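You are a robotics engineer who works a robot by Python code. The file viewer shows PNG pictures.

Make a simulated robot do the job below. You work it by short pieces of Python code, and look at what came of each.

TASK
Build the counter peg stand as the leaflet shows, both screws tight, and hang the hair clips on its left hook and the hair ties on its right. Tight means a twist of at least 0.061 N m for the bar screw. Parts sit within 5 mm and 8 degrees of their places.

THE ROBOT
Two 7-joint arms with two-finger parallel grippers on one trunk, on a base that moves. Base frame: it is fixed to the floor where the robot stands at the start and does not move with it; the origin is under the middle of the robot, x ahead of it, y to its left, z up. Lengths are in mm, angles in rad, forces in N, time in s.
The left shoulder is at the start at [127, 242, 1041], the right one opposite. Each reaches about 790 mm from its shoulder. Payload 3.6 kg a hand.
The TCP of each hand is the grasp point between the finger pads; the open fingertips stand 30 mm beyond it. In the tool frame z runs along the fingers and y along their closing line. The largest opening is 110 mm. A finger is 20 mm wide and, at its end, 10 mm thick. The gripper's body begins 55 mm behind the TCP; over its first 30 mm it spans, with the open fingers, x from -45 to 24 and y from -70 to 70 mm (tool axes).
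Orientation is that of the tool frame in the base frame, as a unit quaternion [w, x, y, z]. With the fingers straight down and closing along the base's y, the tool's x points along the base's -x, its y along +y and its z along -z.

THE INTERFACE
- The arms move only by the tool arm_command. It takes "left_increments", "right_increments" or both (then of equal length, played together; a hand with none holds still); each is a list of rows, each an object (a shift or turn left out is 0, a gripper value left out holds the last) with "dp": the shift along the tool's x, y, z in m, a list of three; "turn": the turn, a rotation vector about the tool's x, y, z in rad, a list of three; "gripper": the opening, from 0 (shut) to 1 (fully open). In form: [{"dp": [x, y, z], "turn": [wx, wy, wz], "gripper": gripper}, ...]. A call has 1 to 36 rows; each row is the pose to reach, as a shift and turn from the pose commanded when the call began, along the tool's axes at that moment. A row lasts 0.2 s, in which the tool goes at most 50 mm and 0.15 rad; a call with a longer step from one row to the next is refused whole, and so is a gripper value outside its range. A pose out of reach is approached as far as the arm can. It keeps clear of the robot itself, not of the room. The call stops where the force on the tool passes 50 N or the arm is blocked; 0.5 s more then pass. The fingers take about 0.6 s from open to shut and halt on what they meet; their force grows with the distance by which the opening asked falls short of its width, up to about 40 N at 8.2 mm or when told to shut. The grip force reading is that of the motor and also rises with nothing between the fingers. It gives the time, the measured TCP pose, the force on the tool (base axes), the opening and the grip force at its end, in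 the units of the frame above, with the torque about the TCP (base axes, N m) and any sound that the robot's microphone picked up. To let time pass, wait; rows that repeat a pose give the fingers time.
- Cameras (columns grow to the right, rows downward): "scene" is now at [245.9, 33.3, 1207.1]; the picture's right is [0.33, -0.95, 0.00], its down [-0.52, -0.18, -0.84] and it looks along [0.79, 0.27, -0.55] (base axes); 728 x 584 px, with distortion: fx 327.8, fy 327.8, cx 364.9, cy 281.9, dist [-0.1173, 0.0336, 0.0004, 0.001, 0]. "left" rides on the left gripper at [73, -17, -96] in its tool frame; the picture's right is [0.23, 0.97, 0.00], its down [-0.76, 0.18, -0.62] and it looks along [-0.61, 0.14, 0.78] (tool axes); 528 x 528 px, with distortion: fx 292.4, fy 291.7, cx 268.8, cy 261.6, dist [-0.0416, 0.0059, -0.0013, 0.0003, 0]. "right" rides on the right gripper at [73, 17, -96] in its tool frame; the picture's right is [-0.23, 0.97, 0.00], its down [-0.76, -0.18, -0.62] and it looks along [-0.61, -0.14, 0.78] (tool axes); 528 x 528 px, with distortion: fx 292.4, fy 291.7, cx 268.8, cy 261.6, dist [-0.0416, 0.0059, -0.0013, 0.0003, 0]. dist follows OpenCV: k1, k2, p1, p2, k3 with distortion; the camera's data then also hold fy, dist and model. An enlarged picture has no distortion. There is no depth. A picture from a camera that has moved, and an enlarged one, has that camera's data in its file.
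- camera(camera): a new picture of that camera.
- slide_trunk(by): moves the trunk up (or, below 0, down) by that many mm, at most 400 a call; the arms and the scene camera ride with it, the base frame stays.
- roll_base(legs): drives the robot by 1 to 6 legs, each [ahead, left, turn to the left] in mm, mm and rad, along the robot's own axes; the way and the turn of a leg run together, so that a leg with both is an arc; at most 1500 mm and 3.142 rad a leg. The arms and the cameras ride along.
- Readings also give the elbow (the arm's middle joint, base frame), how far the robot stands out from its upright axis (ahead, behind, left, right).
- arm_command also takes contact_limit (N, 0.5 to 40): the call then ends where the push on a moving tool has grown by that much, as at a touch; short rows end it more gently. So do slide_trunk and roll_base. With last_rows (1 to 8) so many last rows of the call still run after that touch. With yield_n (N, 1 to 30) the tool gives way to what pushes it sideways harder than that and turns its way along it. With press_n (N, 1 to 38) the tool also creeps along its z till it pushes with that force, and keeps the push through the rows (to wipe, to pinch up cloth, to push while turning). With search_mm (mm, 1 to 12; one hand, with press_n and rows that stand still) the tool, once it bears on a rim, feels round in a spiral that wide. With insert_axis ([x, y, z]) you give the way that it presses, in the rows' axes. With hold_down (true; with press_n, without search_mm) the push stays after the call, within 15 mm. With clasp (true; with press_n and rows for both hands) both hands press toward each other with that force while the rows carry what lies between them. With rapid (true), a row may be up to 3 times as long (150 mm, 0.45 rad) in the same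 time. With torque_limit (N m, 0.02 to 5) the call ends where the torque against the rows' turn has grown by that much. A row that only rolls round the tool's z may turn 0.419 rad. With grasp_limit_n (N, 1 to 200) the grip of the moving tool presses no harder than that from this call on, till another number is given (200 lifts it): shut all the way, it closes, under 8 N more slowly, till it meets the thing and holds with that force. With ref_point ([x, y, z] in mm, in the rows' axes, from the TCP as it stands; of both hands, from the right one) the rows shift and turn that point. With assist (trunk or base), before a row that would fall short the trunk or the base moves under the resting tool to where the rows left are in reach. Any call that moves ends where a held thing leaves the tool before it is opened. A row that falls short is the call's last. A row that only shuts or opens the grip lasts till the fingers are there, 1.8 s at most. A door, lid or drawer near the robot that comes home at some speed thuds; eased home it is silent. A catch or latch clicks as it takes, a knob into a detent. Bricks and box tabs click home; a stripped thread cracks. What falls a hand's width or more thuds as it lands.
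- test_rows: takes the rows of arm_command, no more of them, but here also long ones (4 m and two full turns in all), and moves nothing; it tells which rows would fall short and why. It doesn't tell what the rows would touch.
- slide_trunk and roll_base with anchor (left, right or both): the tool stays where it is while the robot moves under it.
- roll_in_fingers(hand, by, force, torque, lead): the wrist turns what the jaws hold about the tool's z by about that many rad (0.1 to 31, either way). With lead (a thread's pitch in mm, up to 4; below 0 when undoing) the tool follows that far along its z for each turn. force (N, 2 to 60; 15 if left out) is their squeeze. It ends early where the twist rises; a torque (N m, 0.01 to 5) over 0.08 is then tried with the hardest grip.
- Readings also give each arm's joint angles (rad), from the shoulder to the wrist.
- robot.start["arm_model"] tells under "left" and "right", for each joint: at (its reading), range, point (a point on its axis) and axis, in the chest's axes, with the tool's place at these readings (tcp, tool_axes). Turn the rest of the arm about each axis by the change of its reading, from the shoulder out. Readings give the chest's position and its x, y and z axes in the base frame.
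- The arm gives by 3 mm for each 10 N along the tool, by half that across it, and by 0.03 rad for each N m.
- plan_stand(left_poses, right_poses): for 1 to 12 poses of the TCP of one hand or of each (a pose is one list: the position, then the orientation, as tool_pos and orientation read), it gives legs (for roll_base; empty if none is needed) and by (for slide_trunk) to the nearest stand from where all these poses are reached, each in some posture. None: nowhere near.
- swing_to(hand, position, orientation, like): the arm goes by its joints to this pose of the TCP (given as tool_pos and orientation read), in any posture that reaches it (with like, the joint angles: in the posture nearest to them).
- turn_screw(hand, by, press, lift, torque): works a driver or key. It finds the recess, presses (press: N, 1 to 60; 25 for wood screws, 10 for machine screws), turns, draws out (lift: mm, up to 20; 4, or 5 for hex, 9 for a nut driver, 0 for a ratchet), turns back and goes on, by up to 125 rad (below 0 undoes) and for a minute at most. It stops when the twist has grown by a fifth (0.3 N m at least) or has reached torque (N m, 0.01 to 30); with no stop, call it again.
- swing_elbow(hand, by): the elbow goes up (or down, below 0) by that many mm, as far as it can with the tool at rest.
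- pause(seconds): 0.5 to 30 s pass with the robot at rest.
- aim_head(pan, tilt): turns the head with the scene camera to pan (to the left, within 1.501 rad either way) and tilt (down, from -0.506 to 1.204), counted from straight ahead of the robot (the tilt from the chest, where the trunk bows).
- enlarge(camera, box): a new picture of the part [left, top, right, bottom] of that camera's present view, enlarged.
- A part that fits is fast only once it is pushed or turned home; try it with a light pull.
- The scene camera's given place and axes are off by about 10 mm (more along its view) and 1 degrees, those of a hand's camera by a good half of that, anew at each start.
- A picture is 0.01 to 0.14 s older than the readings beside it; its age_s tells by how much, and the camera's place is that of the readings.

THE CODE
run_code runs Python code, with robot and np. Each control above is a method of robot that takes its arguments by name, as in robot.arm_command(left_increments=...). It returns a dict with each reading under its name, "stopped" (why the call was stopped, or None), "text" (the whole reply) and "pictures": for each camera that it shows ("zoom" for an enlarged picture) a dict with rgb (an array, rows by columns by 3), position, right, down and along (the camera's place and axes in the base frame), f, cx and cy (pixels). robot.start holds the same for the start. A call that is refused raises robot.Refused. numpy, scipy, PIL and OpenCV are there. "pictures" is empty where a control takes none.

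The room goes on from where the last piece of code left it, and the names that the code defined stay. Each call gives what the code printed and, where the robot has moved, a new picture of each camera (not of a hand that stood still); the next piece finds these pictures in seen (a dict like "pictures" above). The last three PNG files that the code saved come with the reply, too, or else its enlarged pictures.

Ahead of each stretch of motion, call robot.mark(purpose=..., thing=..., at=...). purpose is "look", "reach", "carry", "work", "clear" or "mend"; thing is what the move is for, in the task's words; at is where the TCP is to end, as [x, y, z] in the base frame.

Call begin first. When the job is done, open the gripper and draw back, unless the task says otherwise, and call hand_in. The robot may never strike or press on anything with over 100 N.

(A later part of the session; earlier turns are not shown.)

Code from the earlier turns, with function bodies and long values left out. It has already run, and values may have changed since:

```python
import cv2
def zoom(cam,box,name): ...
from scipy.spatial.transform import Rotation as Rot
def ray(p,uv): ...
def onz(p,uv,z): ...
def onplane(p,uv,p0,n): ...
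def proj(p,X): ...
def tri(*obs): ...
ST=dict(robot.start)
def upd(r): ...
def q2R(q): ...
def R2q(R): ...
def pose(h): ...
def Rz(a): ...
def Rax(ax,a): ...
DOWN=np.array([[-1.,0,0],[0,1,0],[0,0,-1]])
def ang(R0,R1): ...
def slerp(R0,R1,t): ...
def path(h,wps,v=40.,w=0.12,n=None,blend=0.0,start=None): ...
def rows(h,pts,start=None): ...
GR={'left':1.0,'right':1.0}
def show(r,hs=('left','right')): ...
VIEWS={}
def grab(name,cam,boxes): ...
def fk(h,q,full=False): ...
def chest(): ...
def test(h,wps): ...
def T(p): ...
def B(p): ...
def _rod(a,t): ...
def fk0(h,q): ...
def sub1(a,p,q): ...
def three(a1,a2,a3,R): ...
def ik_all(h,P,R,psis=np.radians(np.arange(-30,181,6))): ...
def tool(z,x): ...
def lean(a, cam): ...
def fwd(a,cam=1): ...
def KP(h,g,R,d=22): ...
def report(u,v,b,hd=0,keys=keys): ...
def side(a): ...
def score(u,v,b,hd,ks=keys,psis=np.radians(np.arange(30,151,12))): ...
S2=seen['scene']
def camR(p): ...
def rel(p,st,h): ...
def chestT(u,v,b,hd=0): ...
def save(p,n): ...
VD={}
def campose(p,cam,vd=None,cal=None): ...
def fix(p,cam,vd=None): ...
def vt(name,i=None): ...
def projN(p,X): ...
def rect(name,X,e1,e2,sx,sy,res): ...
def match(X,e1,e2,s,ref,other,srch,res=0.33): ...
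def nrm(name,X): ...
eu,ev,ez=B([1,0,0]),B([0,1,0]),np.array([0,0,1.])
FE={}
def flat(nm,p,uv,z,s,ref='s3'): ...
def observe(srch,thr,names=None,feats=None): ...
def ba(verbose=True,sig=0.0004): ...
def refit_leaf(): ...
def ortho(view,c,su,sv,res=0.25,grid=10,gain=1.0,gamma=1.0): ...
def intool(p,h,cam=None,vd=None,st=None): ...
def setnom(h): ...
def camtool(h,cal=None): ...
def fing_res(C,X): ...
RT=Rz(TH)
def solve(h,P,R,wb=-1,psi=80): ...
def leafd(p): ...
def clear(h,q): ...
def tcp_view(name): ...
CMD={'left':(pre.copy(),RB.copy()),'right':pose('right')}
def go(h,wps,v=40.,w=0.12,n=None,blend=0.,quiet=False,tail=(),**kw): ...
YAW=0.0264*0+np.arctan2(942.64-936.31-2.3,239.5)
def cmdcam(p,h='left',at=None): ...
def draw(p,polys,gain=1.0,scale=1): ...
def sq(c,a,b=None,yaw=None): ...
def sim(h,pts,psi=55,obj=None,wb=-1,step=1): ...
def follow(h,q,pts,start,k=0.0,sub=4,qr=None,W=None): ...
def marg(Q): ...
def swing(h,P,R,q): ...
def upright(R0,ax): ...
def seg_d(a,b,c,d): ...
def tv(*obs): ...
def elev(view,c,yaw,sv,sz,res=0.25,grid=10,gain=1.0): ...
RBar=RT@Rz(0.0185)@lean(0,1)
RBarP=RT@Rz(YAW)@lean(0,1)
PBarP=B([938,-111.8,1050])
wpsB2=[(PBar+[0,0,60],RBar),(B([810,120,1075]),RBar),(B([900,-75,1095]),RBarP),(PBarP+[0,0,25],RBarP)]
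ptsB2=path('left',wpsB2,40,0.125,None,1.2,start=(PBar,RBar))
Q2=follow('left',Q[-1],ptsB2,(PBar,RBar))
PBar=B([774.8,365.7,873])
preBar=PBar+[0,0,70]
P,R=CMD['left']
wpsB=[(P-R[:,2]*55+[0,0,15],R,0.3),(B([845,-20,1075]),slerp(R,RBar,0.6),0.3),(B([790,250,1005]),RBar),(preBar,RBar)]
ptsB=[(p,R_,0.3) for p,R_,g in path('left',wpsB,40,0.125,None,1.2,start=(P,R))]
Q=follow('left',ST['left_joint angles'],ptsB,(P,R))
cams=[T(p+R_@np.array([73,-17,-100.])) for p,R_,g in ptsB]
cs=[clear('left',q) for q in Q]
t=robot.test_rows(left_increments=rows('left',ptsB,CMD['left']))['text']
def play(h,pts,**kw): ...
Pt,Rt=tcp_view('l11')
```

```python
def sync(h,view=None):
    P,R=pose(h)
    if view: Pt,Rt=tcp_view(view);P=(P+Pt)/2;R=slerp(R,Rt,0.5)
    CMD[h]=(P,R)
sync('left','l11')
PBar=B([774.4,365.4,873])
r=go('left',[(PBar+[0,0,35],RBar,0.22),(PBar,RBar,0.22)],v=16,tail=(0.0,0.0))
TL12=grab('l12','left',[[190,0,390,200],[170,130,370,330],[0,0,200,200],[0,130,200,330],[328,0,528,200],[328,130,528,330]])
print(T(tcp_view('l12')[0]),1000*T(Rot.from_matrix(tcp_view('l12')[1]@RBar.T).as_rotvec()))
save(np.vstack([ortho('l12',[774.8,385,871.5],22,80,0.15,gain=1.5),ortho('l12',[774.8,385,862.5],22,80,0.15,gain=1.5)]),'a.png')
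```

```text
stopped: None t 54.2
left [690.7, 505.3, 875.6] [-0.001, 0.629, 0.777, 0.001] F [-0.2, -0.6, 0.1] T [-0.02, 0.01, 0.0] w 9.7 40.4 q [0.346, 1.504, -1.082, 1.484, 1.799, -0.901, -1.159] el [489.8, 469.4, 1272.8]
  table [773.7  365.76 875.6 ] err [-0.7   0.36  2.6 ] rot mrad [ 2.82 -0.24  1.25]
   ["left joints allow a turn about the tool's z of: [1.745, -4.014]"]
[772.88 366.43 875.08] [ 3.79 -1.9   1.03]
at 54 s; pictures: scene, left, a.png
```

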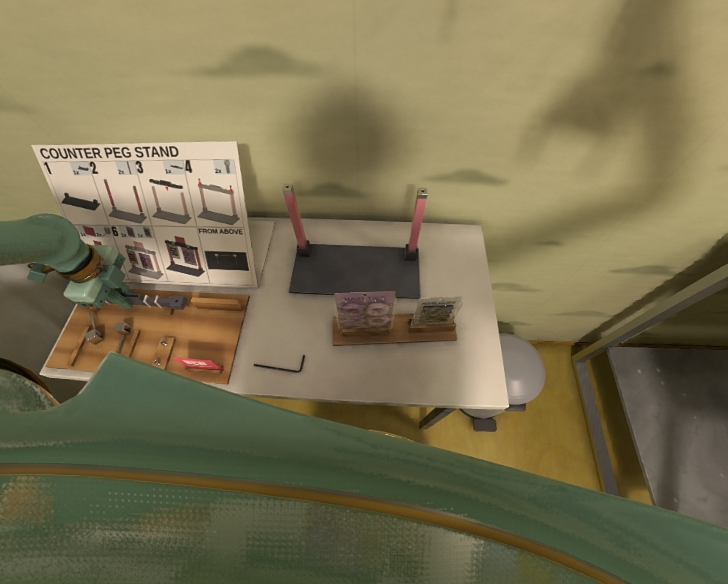

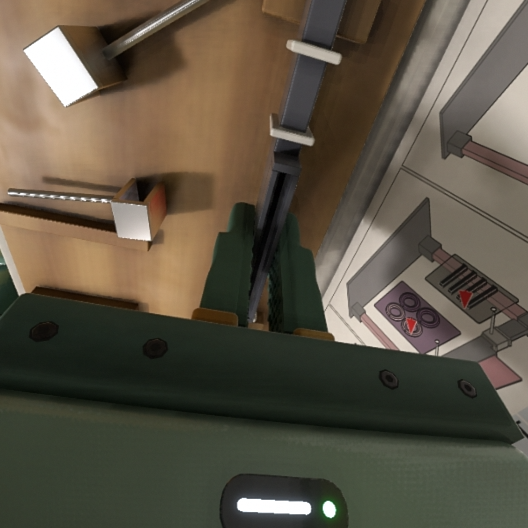

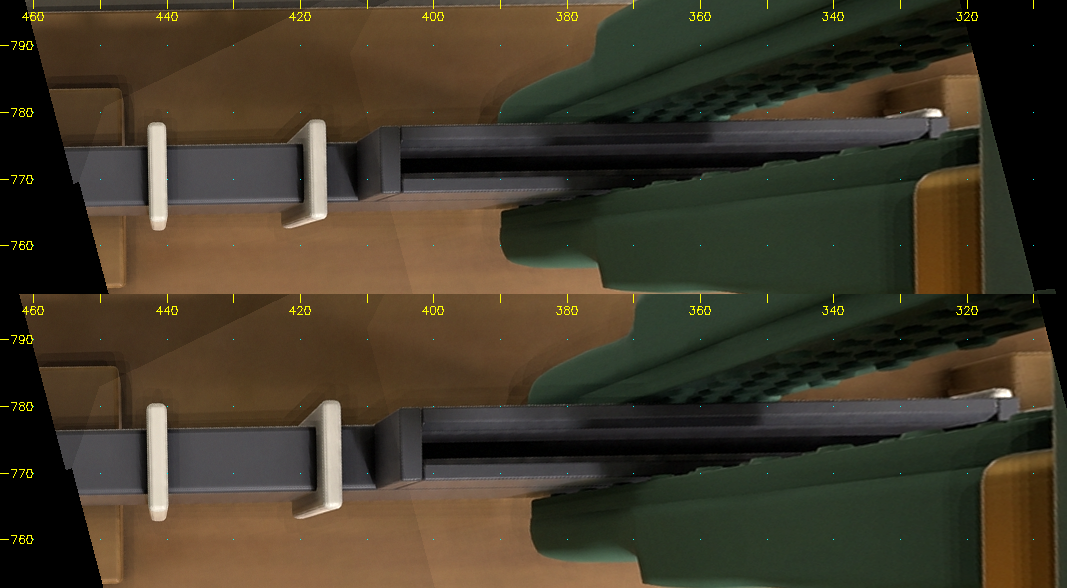

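```python
sync('left','l12');Pa,Ra=CMD['left']
yb=np.arctan2(779.3-777.7,408-323);print(yb)
RBarP=Rz(0.0142-yb)@Ra
barC=Ra.T@(B([0,0,859.8])-[0,0,Pa[2]]);barC[:2]=0;print(barC)
topL=np.array([936.3,7.5,1026.0]);topR=np.array([939.7,-232.3,1026.0]);mid=(topL+topR)/2
PBarP=B(mid)+[0,0,15.3+7]-RBarP@barC
wpsB2=[(Pa+[0,0,60],Ra),(B([812,130,1075]),Ra),(B([900,-75,1098]),RBarP),(PBarP+[0,0,18],RBarP),(PBarP,RBarP)]
ptsB2=path('left',wpsB2,36,0.125,None,1.2,start=CMD['left']);Q2=follow('left',ST['left_joint angles'],ptsB2,CMD['left']);print(len(ptsB2),marg(Q2),Q2[-1])
print(min(leafd(p+R@np.array([133,12,20])) for p,R,g in ptsB2),min(clear('left',q)[0] for q in Q2))
t=robot.test_rows(left_increments=rows('left',ptsB2+[(PBarP-[0,0,20],RBarP,0)],CMD['left']))['text'];print(t)
if 'every row' in t:
    robot.mark(purpose="carry",thing="top bar onto the posts",at=[float(x) for x in PBarP-[0,0,18]])
    r=play('left',ptsB2)
    T13=grab('s13','scene',[[255,155,335,219],[385,155,465,219],[270,220,391,317],[135,285,256,382],[135,135,256,232]])
    TL13=grab('l13','left',[[190,0,390,200],[170,130,370,330]])
    save(T13[0],'a.png');save(T13[1],'b.png')
```

```text
0.018821306666974673
[ 0.    0.   15.54]
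20 (np.float64(0.37), 'row', 9, 'j', 4) [ 1.16  0.41 -1.01  1.43  1.93 -2.33  0.33]
73.10878459192784 58.48701200114871
every row is in reach
stopped: None t 58.6
left [943.4, 67.3, 1062.6] [-0.001, 0.629, 0.777, 0.001] F [-0.6, -0.5, -1.6] T [0.01, 0.0, 0.02] w 9.7 39.7 q [1.18, 0.414, -1.042, 1.426, 1.936, -2.293, 0.318] el [737.0, 257.8, 1196.3]
  table [ 939.13 -112.08 1062.6 ] err [ 1.15  0.37 -1.24] rot mrad [-0.48  0.83  4.74]
   ["left joints allow a turn about the tool's z of: [3.491, -2.793]"]
at 59 s; pictures: scene, left, a.png, b.png
```

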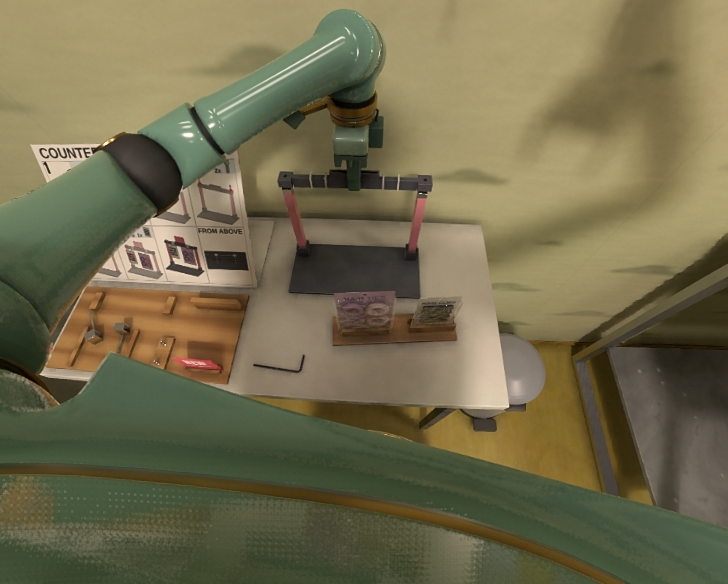

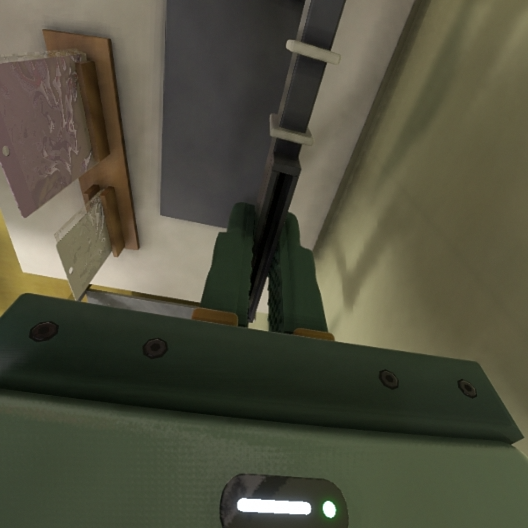

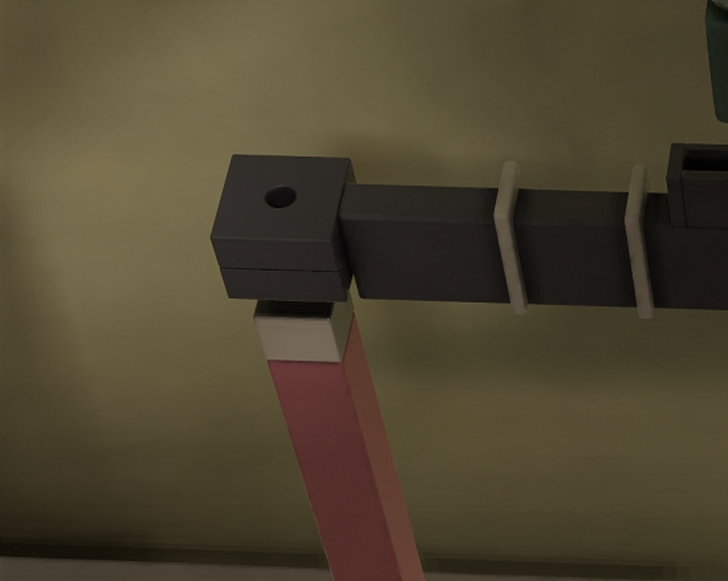

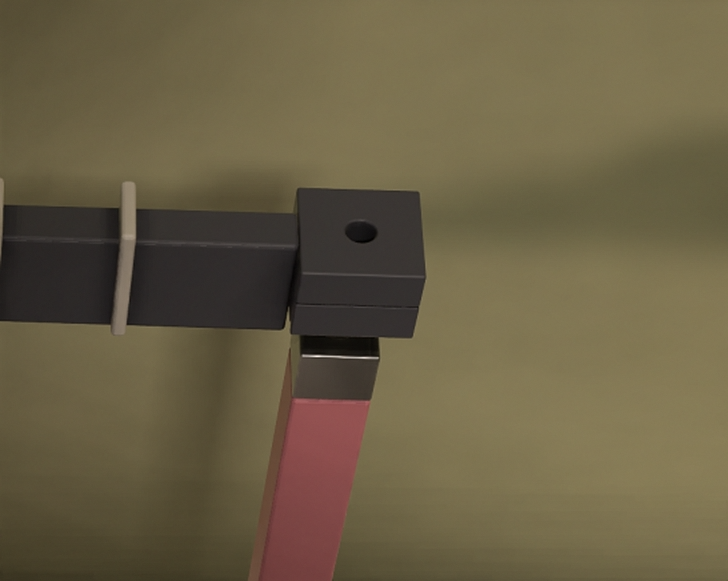

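```python
Pt,Rt=tcp_view('l13');print(T(Pt),T(pose('left')[0]),1000*T(Rot.from_matrix(Rt@RBarP.T).as_rotvec()))
zb=(Pt[2]+pose('left')[0][2])/2-15.54;print(zb)
a,b=vt('s13',0),vt('s13',1)
hl,hr=T(onz(a,(280,196.5),zb)),T(onz(b,(361.5,230.5),zb));print('holes',hl,hr,np.linalg.norm(hl-hr))
pl=T(onz(a,(293.5,318),1026));pr=T(onz(b,(340,355.5),1026));print('post front edge mid',pl,pr)
print('offsets',hl-pl-[7.7,0,0],hr-pr-[7.7,0,0])
save(np.vstack([np.hstack([ortho('s13',[c[0],c[1],z_],18,18,0.08,5,gain=2) for c in(topL,topR)]) for z_ in(zb,1026)]),'a.png')
z=zoom('right',[440,140,528,228],'b.png')
```

```text
[ 940.18 -112.29 1062.39] [ 939.13 -112.08 1062.6 ] [-1.28  0.11  3.83]
1046.9532657617406
holes [ 939.6     7.13 1046.95] [ 944.   -234.04 1046.95] 241.21032857888076
post front edge mid [ 928.09    6.81 1026.  ] [ 931.86 -232.69 1026.  ]
offsets [ 3.81  0.33 20.95] [ 4.44 -1.34 20.95]
at 59 s; pictures: a.png, b.png
```

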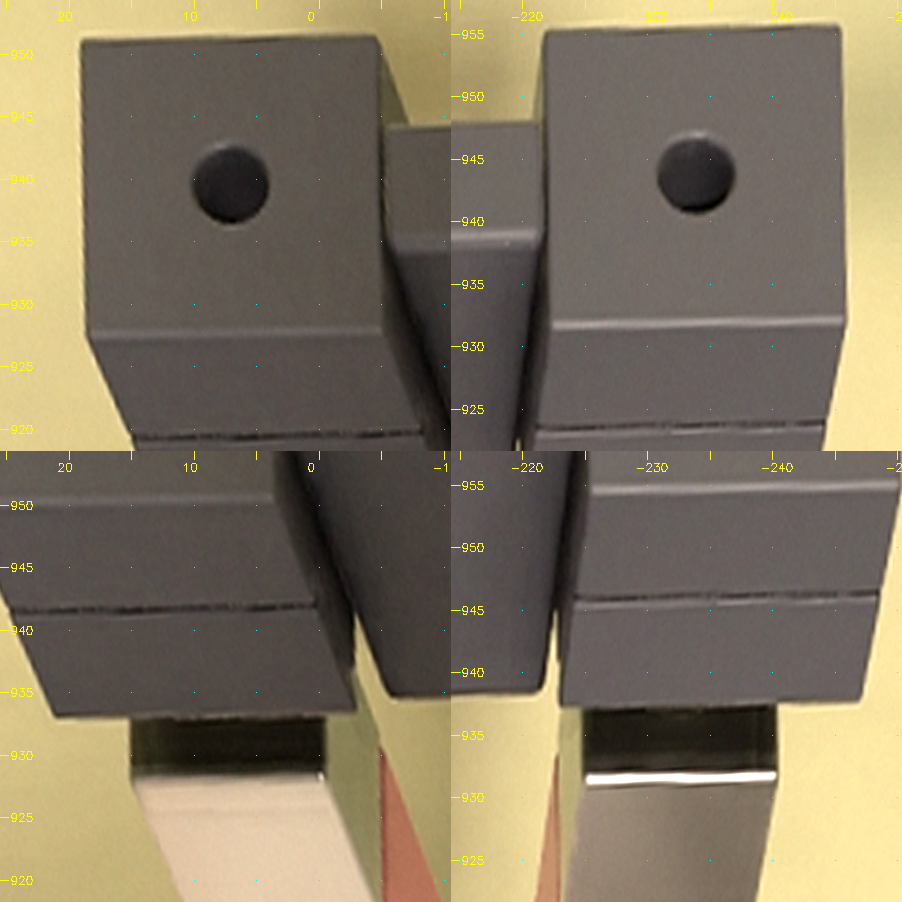

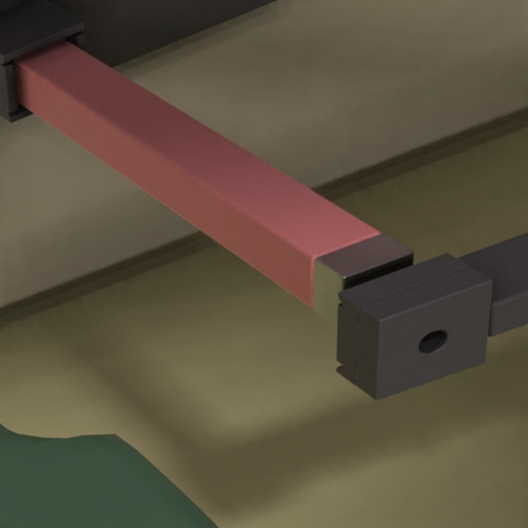

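```python
zr_=fix(z,'right')
h3=tri((b,(361.5,230.5)),(zr_,(432,341)));p3=tri((b,(340,355.5)),(zr_,(371.5,264)))
print(T(h3[0]),h3[1],T(p3[0]),p3[1],T(h3[0]-p3[0])-[7.7,0,0])
```

```text
[ 944.06 -233.59 1048.63] [1.33, 1.33] [ 934.87 -232.85 1024.32] [0.91, 0.91] [ 1.49 -0.74 24.31]
at 59 s; pictures: none, as the robot has not moved
```

```python
P,R=CMD['left'];R1=Rz(-0.003)@R;P1=P+B([-1.7,0.5,-3])
robot.mark(purpose="work",thing="seat the top bar on the posts",at=[float(x) for x in P1-[0,0,14]])
r=go('left',[(P1,R1),(P1-[0,0,22],R1)],v=3,contact_limit=12)
T14=grab('s14','scene',[[255,155,335,219],[385,155,465,219]]);save(np.hstack([T14[0]['rgb'],T14[1]['rgb']]),'a.png')
z=zoom('right',[440,140,528,228],'b.png')
```

```text
stopped: stopped in row 10 (left hand): the force on the tool changed by as much as was asked; the commanded pose now lies on the row's line, as far along as the tool got t 61.1
left [942.4, 65.8, 1048.7] [-0.001, 0.633, 0.774, 0.001] F [-0.5, -0.5, -2.5] T [0.01, -0.01, 0.02] w 9.7 40.4 q [1.133, 0.403, -1.014, 1.422, 1.885, -2.286, 0.29] el [730.2, 257.7, 1185.0]
  table [ 937.87 -113.36 1048.7 ] err [ 1.58 -1.41  9.86] rot mrad [-0.48  0.85 -2.26]
   ["left joints allow a turn about the tool's z of: [3.491, -2.793]", "stopped in row 10 (left hand): the force on the tool changed by as much as was asked; the commanded pose now lies on the row's line, as far along as the tool got"]
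at 61 s; pictures: scene, left, a.png, b.png
```

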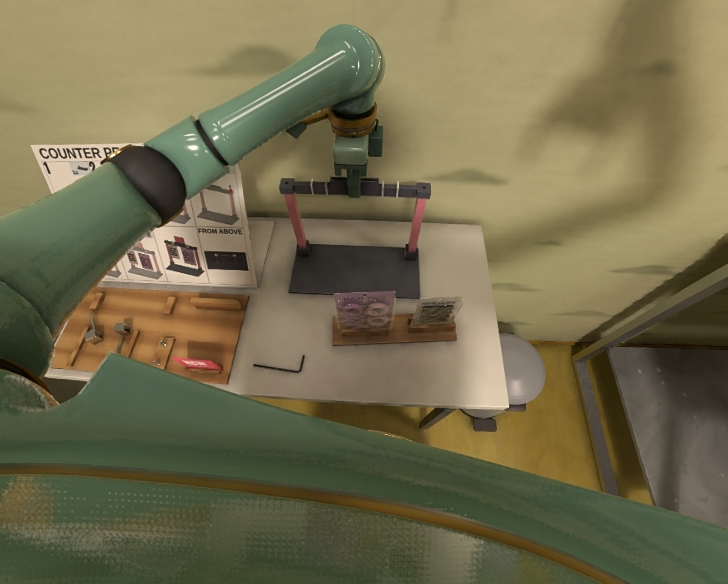

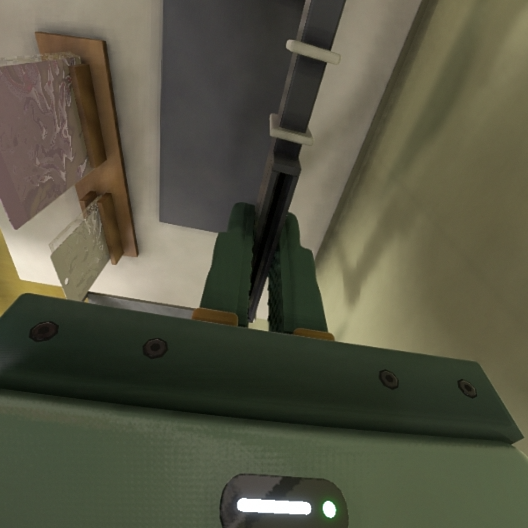

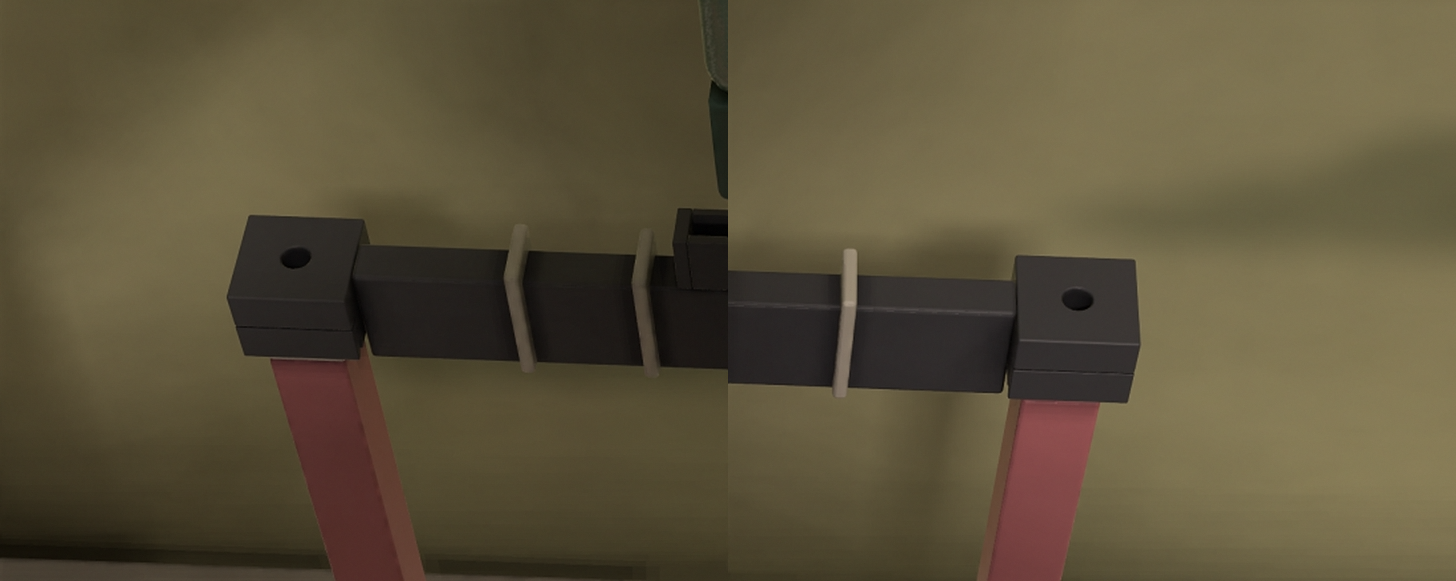

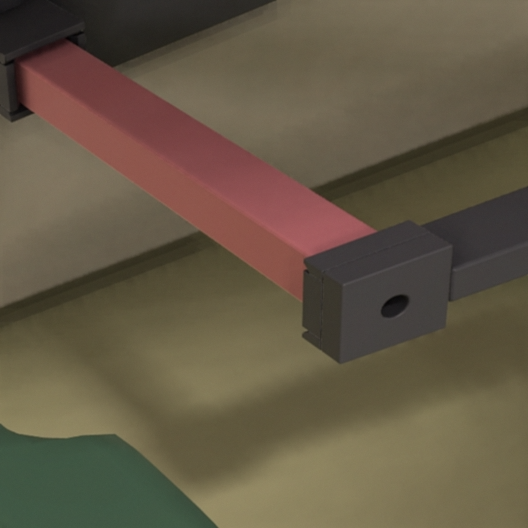

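```python
s1p,s2p=T(FE['scr1']['X']),T(FE['scr2']['X']);print(s1p,s2p)
FE['scr2']['X']=onz(fix(VIEWS['l8']['tiles'][1],'left',VD['l8']),(0,0),0)*0+FE['scr2']['X']
rowsI=[]
for c in(s1p,s2p):
    rowsI.append(np.hstack([ortho(v,[c[0],c[1],844.8],12,12,0.08,5,gain=1.3) for v in('l8','l4','s3','l11')]))
save(np.vstack(rowsI),'a.png')
def elev2(view,c,sv,sz,res=0.06,grid=2):
    o=T(vt(view,0)['position']);d=np.array(c)-o;return elev(view,c,np.arctan2(d[1],d[0]),sv,sz,res,grid,1.5)
save(np.hstack([elev2('s1',[s1p[0],s1p[1],837],10,14),elev2('s1',[s2p[0],s2p[1],837],10,14),elev2('s2',[s1p[0],s1p[1],837],10,14)]),'b.png')
z=zoom('scene',[205,150,245,182],'c.png')
print('wall',T(onz(fix(S2,'scene'),(575,273),0)),T(onz(fix(S2,'scene'),(235,260),0)))
i=0
for t in vt('s2'):
    uv=proj(t,FE['leaf03']['X'])
    if 100<uv[0]<600 and 100<uv[1]<480: save(t,'c.png')
```

```text
[650.78 252.47 845.02] [691.63 253.47 844.8 ]
wall [ 1082.89 -1053.25     0.  ] [1042.89  780.49    0.  ]
at 61 s; pictures: a.png, b.png, c.png
```

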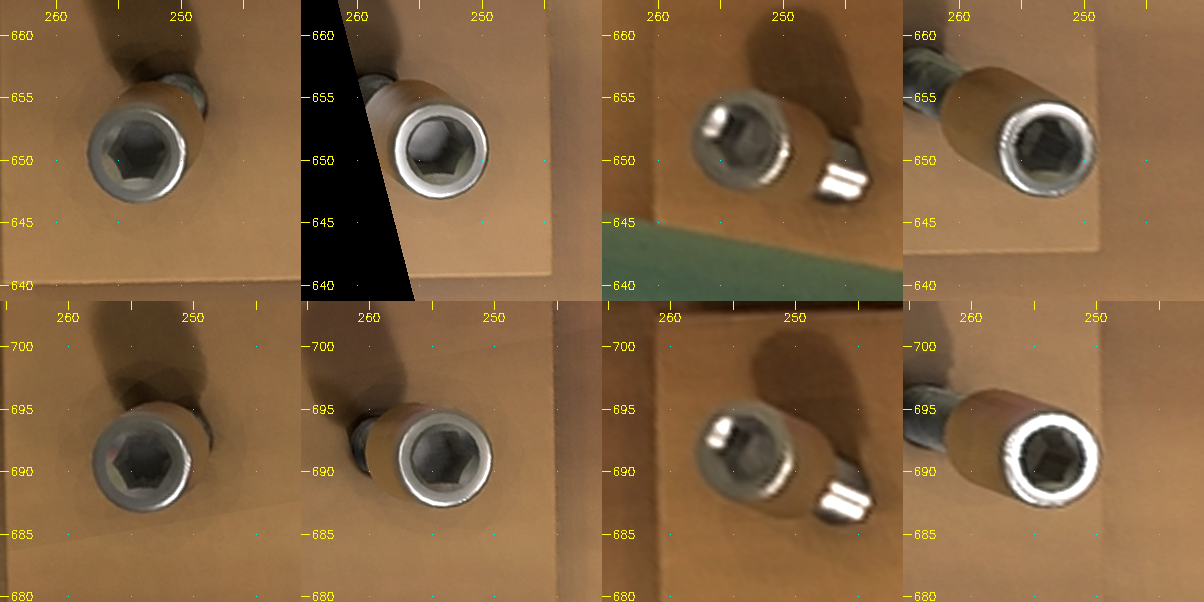

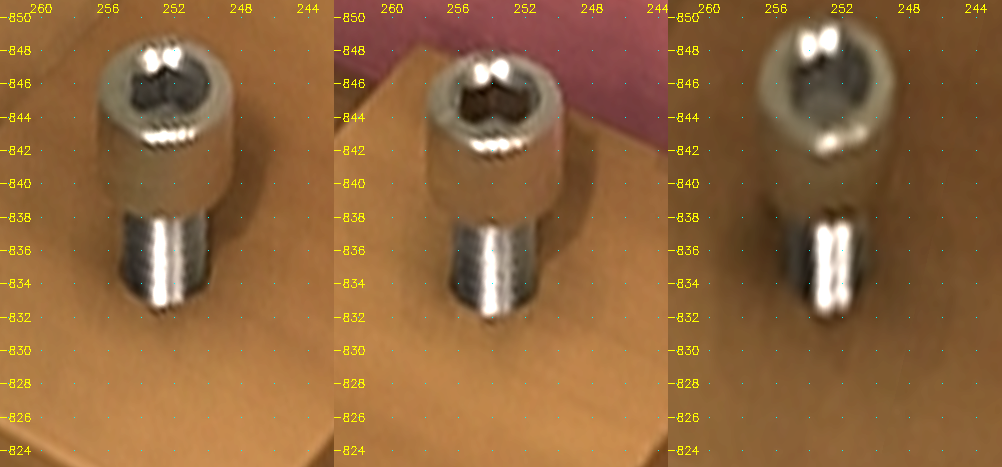

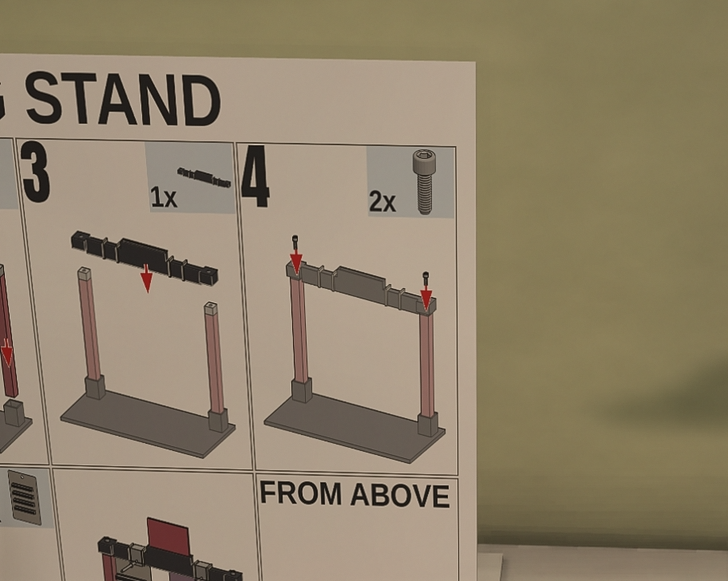

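```python
RS=RT@DOWN
scr={2:np.array([691.1,253.9,845.2]),1:np.array([650.8,253.4,845.2])}
holeL=np.array([936.3,7.5,1033.4]);holeR=np.array([939.7,-232.3,1033.4])
P,R=CMD['left']
def scrP(k): return B(scr[k])+[0,0,30-4.3]
preS=scrP(2)+[0,0,30]
wps=[(P+[0,0,50],R,0.2),(B([850,0,1095]),slerp(R,RS,0.3)),(B([730,215,985]),RS),(preS,RS)]
pts=[(p,R_,0.2) for p,R_,g in path('left',wps,40,0.125,None,1.2,start=(P,R))];Q=follow('left',ST['left_joint angles'],pts+[(scrP(2),RS,0)],(P,R));print(len(pts),marg(Q),Q[-1],min(clear('left',q)[0] for q in Q))
for k,hole in((2,holeL),(1,holeR)):
    Ph=B(hole)+[0,0,30+14+5]
    w2=[(scrP(k)+[0,0,45],RS),(B([790,130,1040]),RS),(Ph+B([-25,15,25]),RS),(Ph,RS)]
    p2=path('left',w2,40,0.125,None,1.2,start=(scrP(k),RS));Q2=follow('left',Q[-1],p2,(scrP(k),RS));print(k,len(p2),marg(Q2),Q2[-1],min(clear('left',q)[0] for q in Q2))
    print(robot.test_rows(left_increments=rows('left',pts[1::2]+[(scrP(k),RS,0)]+p2,CMD['left']))['text'])
print([T(p).round(0) for p,_,_ in pts[:8]])
```

```text
19 (np.float64(0.26), 'row', 12, 'j', 4) [ 0.5   1.58 -1.42  2.    1.24 -0.82  1.08] 109.47446363220376
2 14 (np.float64(0.28), 'row', 4, 'j', 4) [ 1.22  0.78 -1.1   1.62  2.05 -2.18  1.7 ] 60.72211200555162
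every row is in reach
1 20 (np.float64(0.23), 'row', 4, 'j', 4) [ 1.35  0.08 -1.18  1.07  1.9  -2.17  1.84] 118.80110083796512
every row is in reach
[array([ 938., -113., 1067.]), array([ 928., -101., 1087.]), array([ 912.,  -81., 1097.]), array([ 891.,  -53., 1097.]), array([ 870.,  -25., 1095.]), array([ 851.,    1., 1090.]), array([ 836.,   25., 1082.]), array([ 823.,   48., 1070.])]
at 61 s; pictures: scene
```

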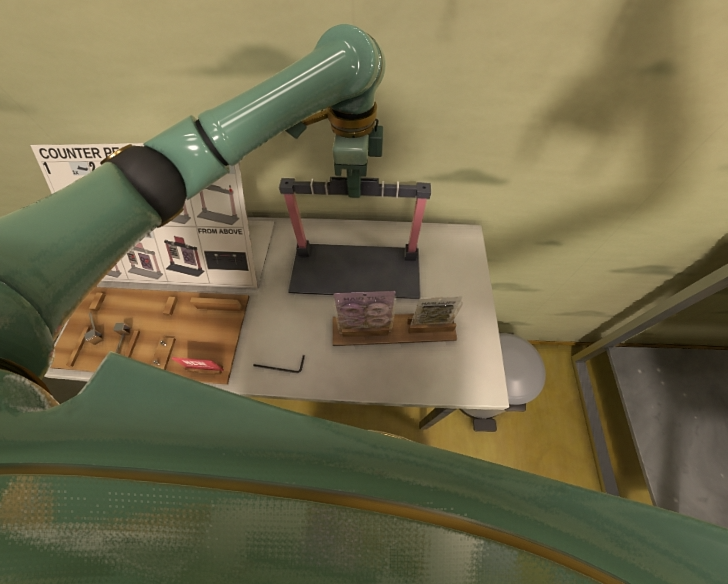

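```python
wps=[(P+[0,0,58],R,0.2),(B([850,0,1098]),slerp(R,RS,0.3)),(B([730,215,985]),RS),(preS,RS)]
pts=[(p,R_,0.2) for p,R_,g in path('left',wps,40,0.125,None,0.9,start=(P,R))]
print([T(p).round(0) for p,_,_ in pts[:4]])
robot.mark(purpose="clear",thing="top bar",at=[float(x) for x in P+[0,0,58]])
r=play('left',[(P,R,0.2)])
robot.mark(purpose="reach",thing="first screw",at=[float(x) for x in scrP(2)])
r=play('left',pts)
TL15=grab('l15','left',[[200,60,320,180],[200,0,320,120],[190,130,340,280],[60,200,200,340],[378,200,528,350],[0,0,200,200],[328,0,528,200]])
T15=grab('s15','scene',[[255,155,335,219],[385,155,465,219],[270,220,391,317],[135,285,256,382],[135,135,256,232]])
save(TL15[0],'a.png')
```

```text
[array([ 938., -113., 1068.]), array([ 932., -106., 1095.]), array([ 917.,  -86., 1105.]), array([ 895.,  -58., 1102.])]
stopped: None t 61.7
left [941.6, 66.3, 1047.7] [-0.001, 0.633, 0.774, 0.001] F [0.7, 0.4, -0.7] T [-0.03, -0.03, 0.0] w 21.7 0.1 q [1.131, 0.407, -1.014, 1.428, 1.885, -2.285, 0.291] el [731.6, 256.4, 1182.9]
  table [ 937.18 -112.72 1047.7 ] err [-0.69  0.64 -1.  ] rot mrad [0. 0. 0.]
   ["left joints allow a turn about the tool's z of: [3.491, -2.793]"]
stopped: None t 65.9
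left [628.8, 379.1, 899.8] [0.001, -0.094, 0.996, -0.001] F [0.0, -0.3, 0.5] T [0.04, -0.02, 0.01] w 21.7 0.0 q [0.525, 1.658, -1.407, 2.082, 1.29, -0.859, 1.075] el [466.6, 469.1, 1314.9]
  table [689.08 253.52 899.8 ] err [-2.02 -0.38 -1.1 ] rot mrad [-2.18 -1.8  -1.8 ]
   ["left joints allow a turn about the tool's z of: [4.014, -1.92]"]
at 66 s; pictures: scene, left, a.png
```

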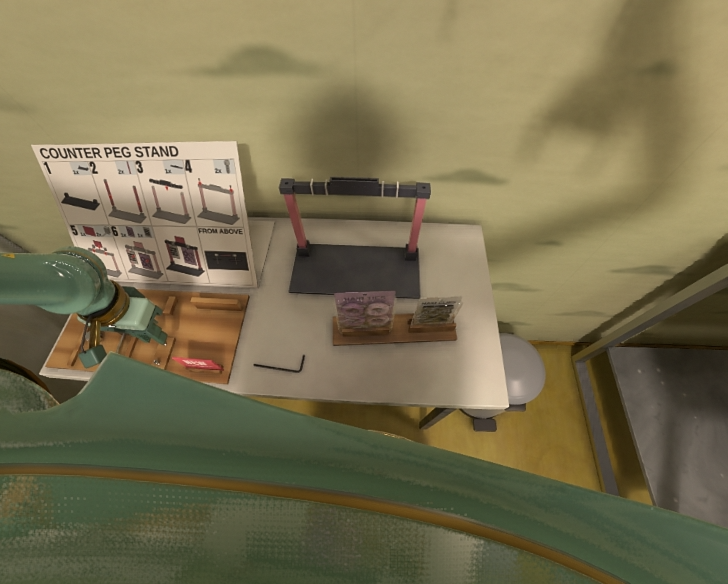

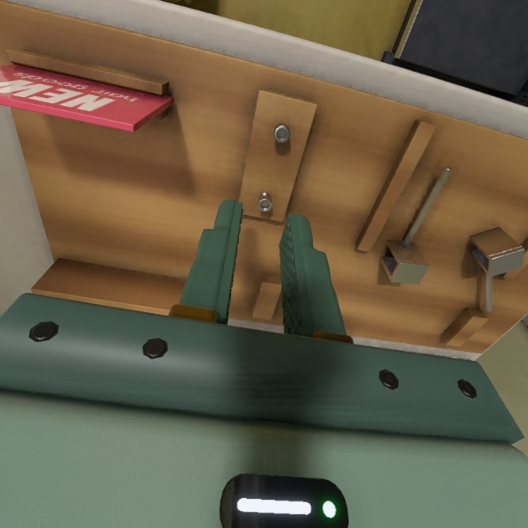

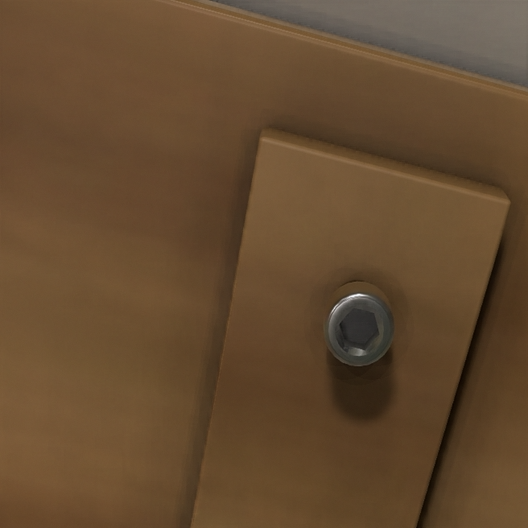

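```python
setnom('left')
W15=fix(seen['left'],'left')
def addf(nm,uv,z,s,p=W15,ref='l15',**kw): FE[nm]=dict(X=onz(p,uv,z),e1=eu,e2=ev,s=s,ref=ref,**kw)
addf('holdA',(260,92),834.3,4);addf('holdB',(316,105),834.3,4);addf('stripA',(427,126),834,6);addf('stripB',(365,246),834,6)
addf('hk2',(408,269),853,11);addf('scr1',(282,133),845.2,4.2);addf('scr2',(265,204),845.2,4.2);addf('supR',(268,291),838,8)
FE['hdr1']=dict(X=B([655.5,172,862]),e1=ev,e2=ez,s=11,ref='s1');FE['hdr2']=dict(X=B([656.5,143,862]),e1=ev,e2=ez,s=11,ref='s1')
new=['holdA','holdB','stripA','stripB','hk2','scr1','scr2','supR','hdr1','hdr2']
observe(3.5,0.8,feats=new)
observe(2.5,0.9,names=['s15'],feats=[k for k in FE if k.startswith(('leaf','plate','tray'))])
for k in new: print(k,list(FE[k]['obs']))
ba()
for k in new: print(k,T(FE[k]['X']),FE[k].get('sd'))
Pt,Rt=tcp_view('l15');print(T(Pt),T(pose('left')[0]),1000*T(Rot.from_matrix(Rt@RS.T).as_rotvec()))
save(np.vstack([np.hstack([ortho(v,[c[0],c[1],845.2],12,12,0.08,5,gain=1.3) for v in('l15','l8','l9','l11')]) for c in(scr[1],scr[2])]),'a.png')
```

```text
holdA ['l15', 's2', 'l2', 'l0', 'l4', 'l8', 'l9', 'l11']
holdB ['l15']
stripA ['l15']
stripB ['l15']
hk2 ['l15', 's1']
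scr1 ['l15']
scr2 ['l15', 's1', 'l4', 'l11']
supR ['l15']
hdr1 ['s1', 's2', 'l0']
hdr2 ['s1', 's2']
cost 69.7 n 186 median mm 0.09
scene [  0.52   1.16   4.78  10.53 -12.29  -5.65] [0.98 0.98 1.04 1.4  1.48 1.4 ]
left [ 2.26 -0.58 -3.17  4.2   7.02 -7.34] [0.49 0.45 0.71 1.18 1.37 1.38]
right [-0.02 -2.91  6.84  1.7  -7.    5.86] [2.12 2.32 1.87 3.23 3.25 2.1 ]
s1 [ 0.38 -0.37 -0.25 -0.76 -0.55  0.57]
s2 [ 0.19  0.19 -0.36 -0.04 -0.01 -0.09]
l2 [ 0.11 -0.53  0.4   0.03 -0.13  2.02]
r2 [-0.16 -0.13 -0.12  0.16 -0.17 -0.02]
s3 [-0.33  0.22 -0.24  0.14  0.26 -0.13]
l3 [ 0.12  0.38 -0.23  0.27  0.71 -1.18]
r3 [ 0.16  0.01  0.21 -0.12 -0.03  0.19]
l0 [-0.33  0.04 -0.27  0.02 -0.49 -0.57]
l4 [ 0.59 -0.66  0.09  0.92 -1.13 -0.97]
l5 [ 0.27  0.22  0.08 -0.18  0.24 -0.06]
l8 [ 0.04 -0.17 -0.29 -0.05  1.44  1.36]
l9 [-0.82  0.59 -0.36 -0.17 -0.49 -0.4 ]
l11 [ 0.11 -0.05  0.4  -0.58 -0.05 -0.35]
s11 [-0.19 -0.02  0.48  0.42  0.15 -0.27]
l15 [ 0.43  0.55 -0.02 -0.35  0.36 -0.02]
s15 [-0.05 -0.01  0.4   0.37  0.01 -0.15]
bad [('plateFL', 'l4', np.float64(1.1)), ('trayBR', 's1', np.float64(1.3)), ('trayFR', 's2', np.float64(1.3)), ('sockR', 'r2', np.float64(1.2)), ('key short', 'l4', np.float64(1.5))]
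holdA [637.37 238.59 833.96] [0.46 0.45 0.71]
holdB [635.53 266.48 834.3 ] None
stripA [630.6  326.47 834.  ] None
stripB [709.9 327.9 834. ] None
hk2 [711.84 356.04 849.74] [0.73 0.96 1.05]
scr1 [649.95 252.38 845.2 ] None
scr2 [690.65 253.83 844.95] [0.46 0.45 0.71]
supR [763.15 272.66 838.  ] None
hdr1 [652.19 170.09 865.07] [0.6  0.46 0.81]
hdr2 [652.64 141.11 865.51] [1.68 1.12 1.82]
[689.53 251.98 899.79] [689.08 253.52 899.8 ] [-0.3  -2.92  0.79]
at 66 s; pictures: a.png
```

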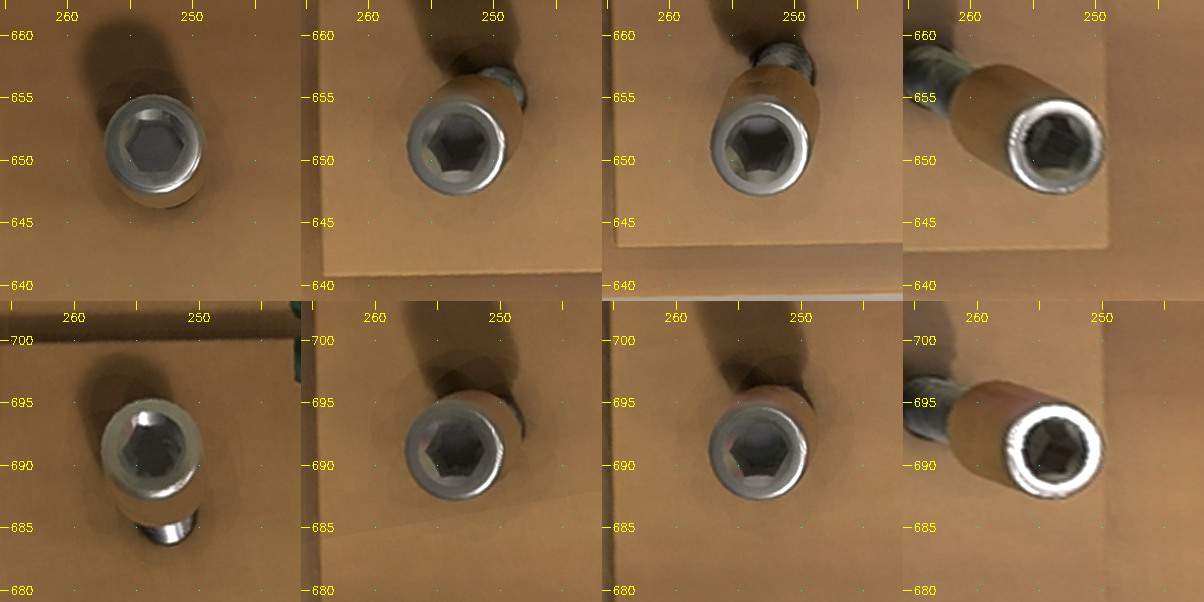

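```python
scr={2:np.array([691.2,253.7,845.2]),1:np.array([651.2,253.0,845.2])}
Pm,Rm=pose('left');CMD['left']=(0.75*Pt+0.25*Pm,slerp(Rt,Rm,0.5))
r=go('left',[(scrP(2)+[0,0,10],RS),(scrP(2),RS)],v=10,tail=(0.0,0.0))
TL16=grab('l16','left',[[220,165,308,253],[200,0,350,150],[0,0,200,200],[328,100,528,300]])
T16=grab('s16','scene',[[130,300,200,356]])
print(T(tcp_view('l16')[0]));save(TL16[0],'a.png');save(T16[0],'b.png')
```

```text
stopped: None t 68.3
left [629.1, 382.1, 870.5] [0.0, -0.095, 0.995, -0.001] F [-0.4, -0.4, 0.1] T [-0.04, -0.01, -0.01] w 7.3 40.0 q [0.499, 1.583, -1.424, 1.993, 1.246, -0.815, 1.068] el [475.2, 471.2, 1292.4]
  table [689.94 256.41 870.5 ] err [-1.26  2.71 -0.4 ] rot mrad [-1.99  0.19  0.38]
   ["left joints allow a turn about the tool's z of: [4.014, -1.92]"]
[690.22 254.96 872.09]
at 68 s; pictures: scene, left, a.png, b.png
```

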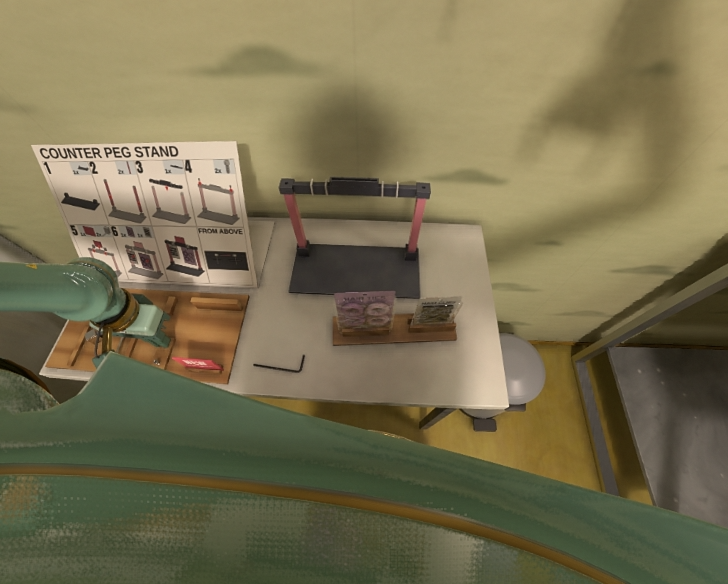

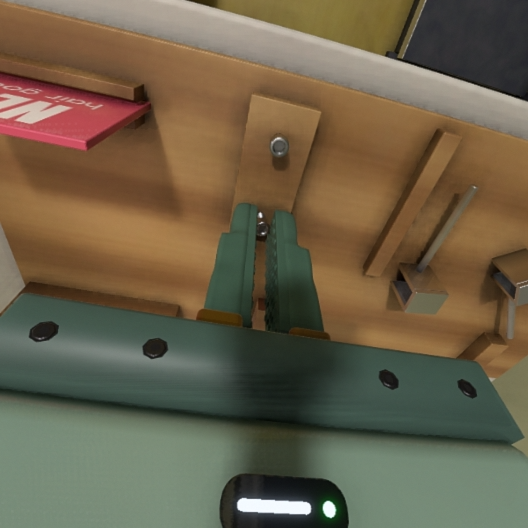

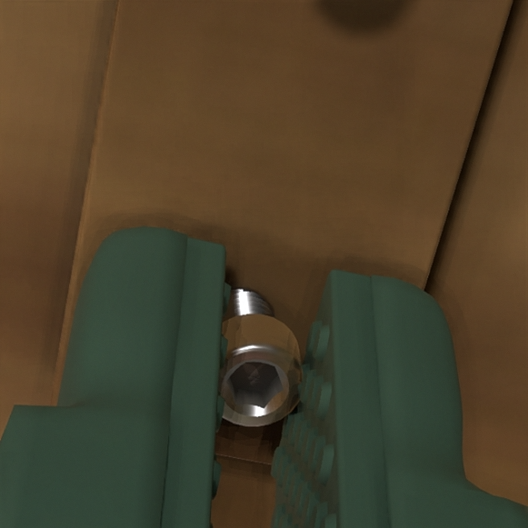

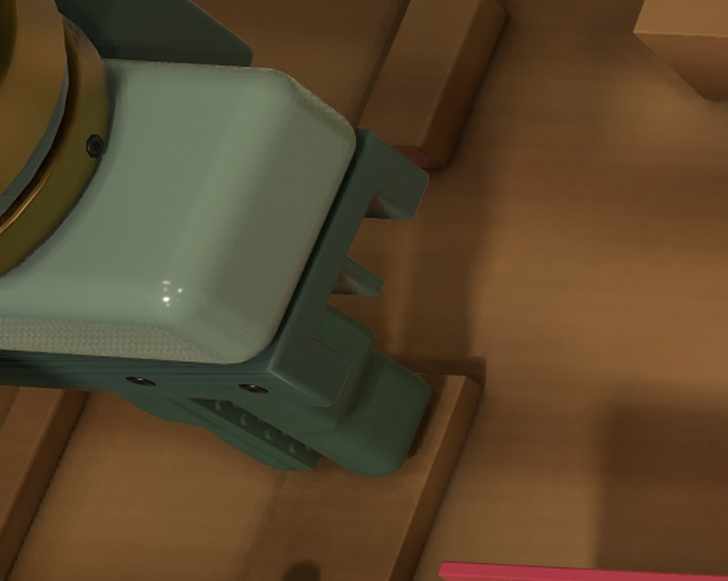

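```python
observe(3.5,0.8,names=['l16'],feats=['holdA','holdB','stripA','stripB','hk2','scr1','hdr1','hdr2'])
print([k for k,f in FE.items() if 'l16' in f['obs']]);ba(False)
Pt,Rt=tcp_view('l16');print(T(Pt),1000*T(Rot.from_matrix(Rt@RS.T).as_rotvec()),VD['l16'])
def toolcam(p,h='left'): return cmdcam(p,h,(np.zeros(3),np.eye(3)))
tc=toolcam(TL16[0])
for z_ in(25,25.7,26.5): print(onz(tc,(256.5,386),z_),np.linalg.norm(onz(tc,(256.5,346),z_)-onz(tc,(256.5,426),z_)))
print('finger corners',onz(tc,(225,243),30),onz(tc,(332,270),30))
print('screw top in tool',Rt.T@(B(scr[2])-Pt))
save(np.hstack([ortho('s15',[c[0],c[1],1033.4],16,16,0.08,5,gain=2) for c in(holeL,holeR)]+[ortho('l16',[651,253,845.2],16,16,0.08,5)]),'a.png')
```

```text
['holdA', 'stripA']
cost 70.3 n 189 median mm 0.09
scene [  0.63   1.19   4.77  10.31 -12.35  -5.63] [0.97 0.98 1.03 1.39 1.46 1.4 ]
left [ 2.1  -0.52 -3.1   4.43  7.09 -7.39] [0.45 0.44 0.69 1.16 1.35 1.38]
right [-0.1  -2.97  6.88  1.83 -7.03  5.82] [2.12 2.31 1.87 3.22 3.24 2.1 ]
[690.99 254.81 872.25] [-1.25  1.13  0.43] [-0.31  0.62  0.33 -0.34 -0.1  -0.13]
[ 0.33  0.5  25.  ] 7.693255165670222
[-0.1   0.59 25.7 ] 7.737365275874018
[-0.58  0.69 26.5 ] 7.787776830392642
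finger corners [ 9.84 -4.37 30.  ] [ 9.52  4.63 30.  ]
screw top in tool [-0.24 -1.08 27.05]
at 68 s; pictures: a.png
```

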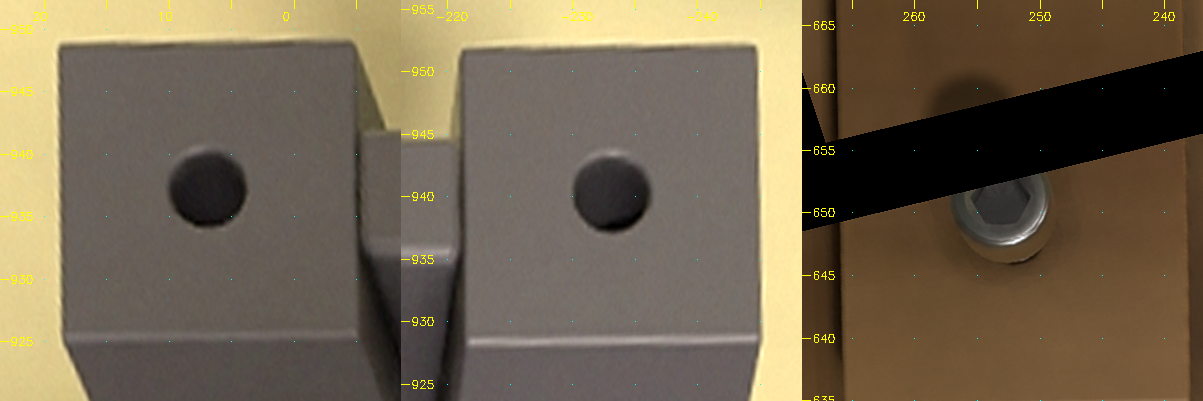

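```python
holeL=np.array([937.2,6.9,1033.4]);holeR=np.array([940.4,-232.4,1033.4])
Pm,Rm=pose('left');CMD['left']=(0.6*Pt+0.4*Pm,slerp(Rt,Rm,0.5));P,R=CMD['left']
tipS=np.array([-0.5,0.2,45.7]);Ph=B(holeL)+[0,0,5]-RS@tipS
w2=[(P+[0,0,50],R),(B([790,130,1045]),RS),(Ph+B([-25,15,25]),RS),(Ph+[0,0,10],RS),(Ph,RS)]
p2=path('left',w2,36,0.125,None,0.9,start=CMD['left']);p2=[(P+[0,0,5],R,0.0)]+p2
print([T(p).round(0) for p,_,_ in p2[:4]],[T(p).round(0) for p,_,_ in p2[-5:]])
robot.mark(purpose="carry",thing="first screw to the bar's left hole",at=[float(x) for x in Ph-[0,0,12]])
r=play('left',p2)
TL17=grab('l17','left',[[220,155,308,243],[150,60,350,260]])
T17=grab('s17','scene',[[255,145,335,209],[385,155,465,219]])
save(TL17[0],'a.png');save(T17[0],'b.png')
```

```text
[array([691., 255., 877.]), array([691., 255., 888.]), array([695., 250., 917.]), array([706., 236., 940.])] [array([ 874.,   55., 1089.]), array([ 896.,   36., 1100.]), array([ 919.,   18., 1100.]), array([ 934.,    8., 1093.]), array([ 937.,    7., 1084.])]
stopped: None t 72.1
left [921.2, 185.8, 1082.0] [0.0, -0.095, 0.995, -0.001] F [-0.2, -0.9, 0.4] T [0.0, 0.02, 0.02] w 7.3 40.6 q [1.22, 0.768, -1.094, 1.602, 2.051, -2.189, 1.696] el [690.8, 358.0, 1225.5]
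  table [ 939.71    8.48 1082.  ] err [ 3.01  1.78 -2.1 ] rot mrad [-1.99  0.19  0.38]
   ["left joints allow a turn about the tool's z of: [5.061, -1.396]"]
at 72 s; pictures: scene, left, a.png, b.png
```

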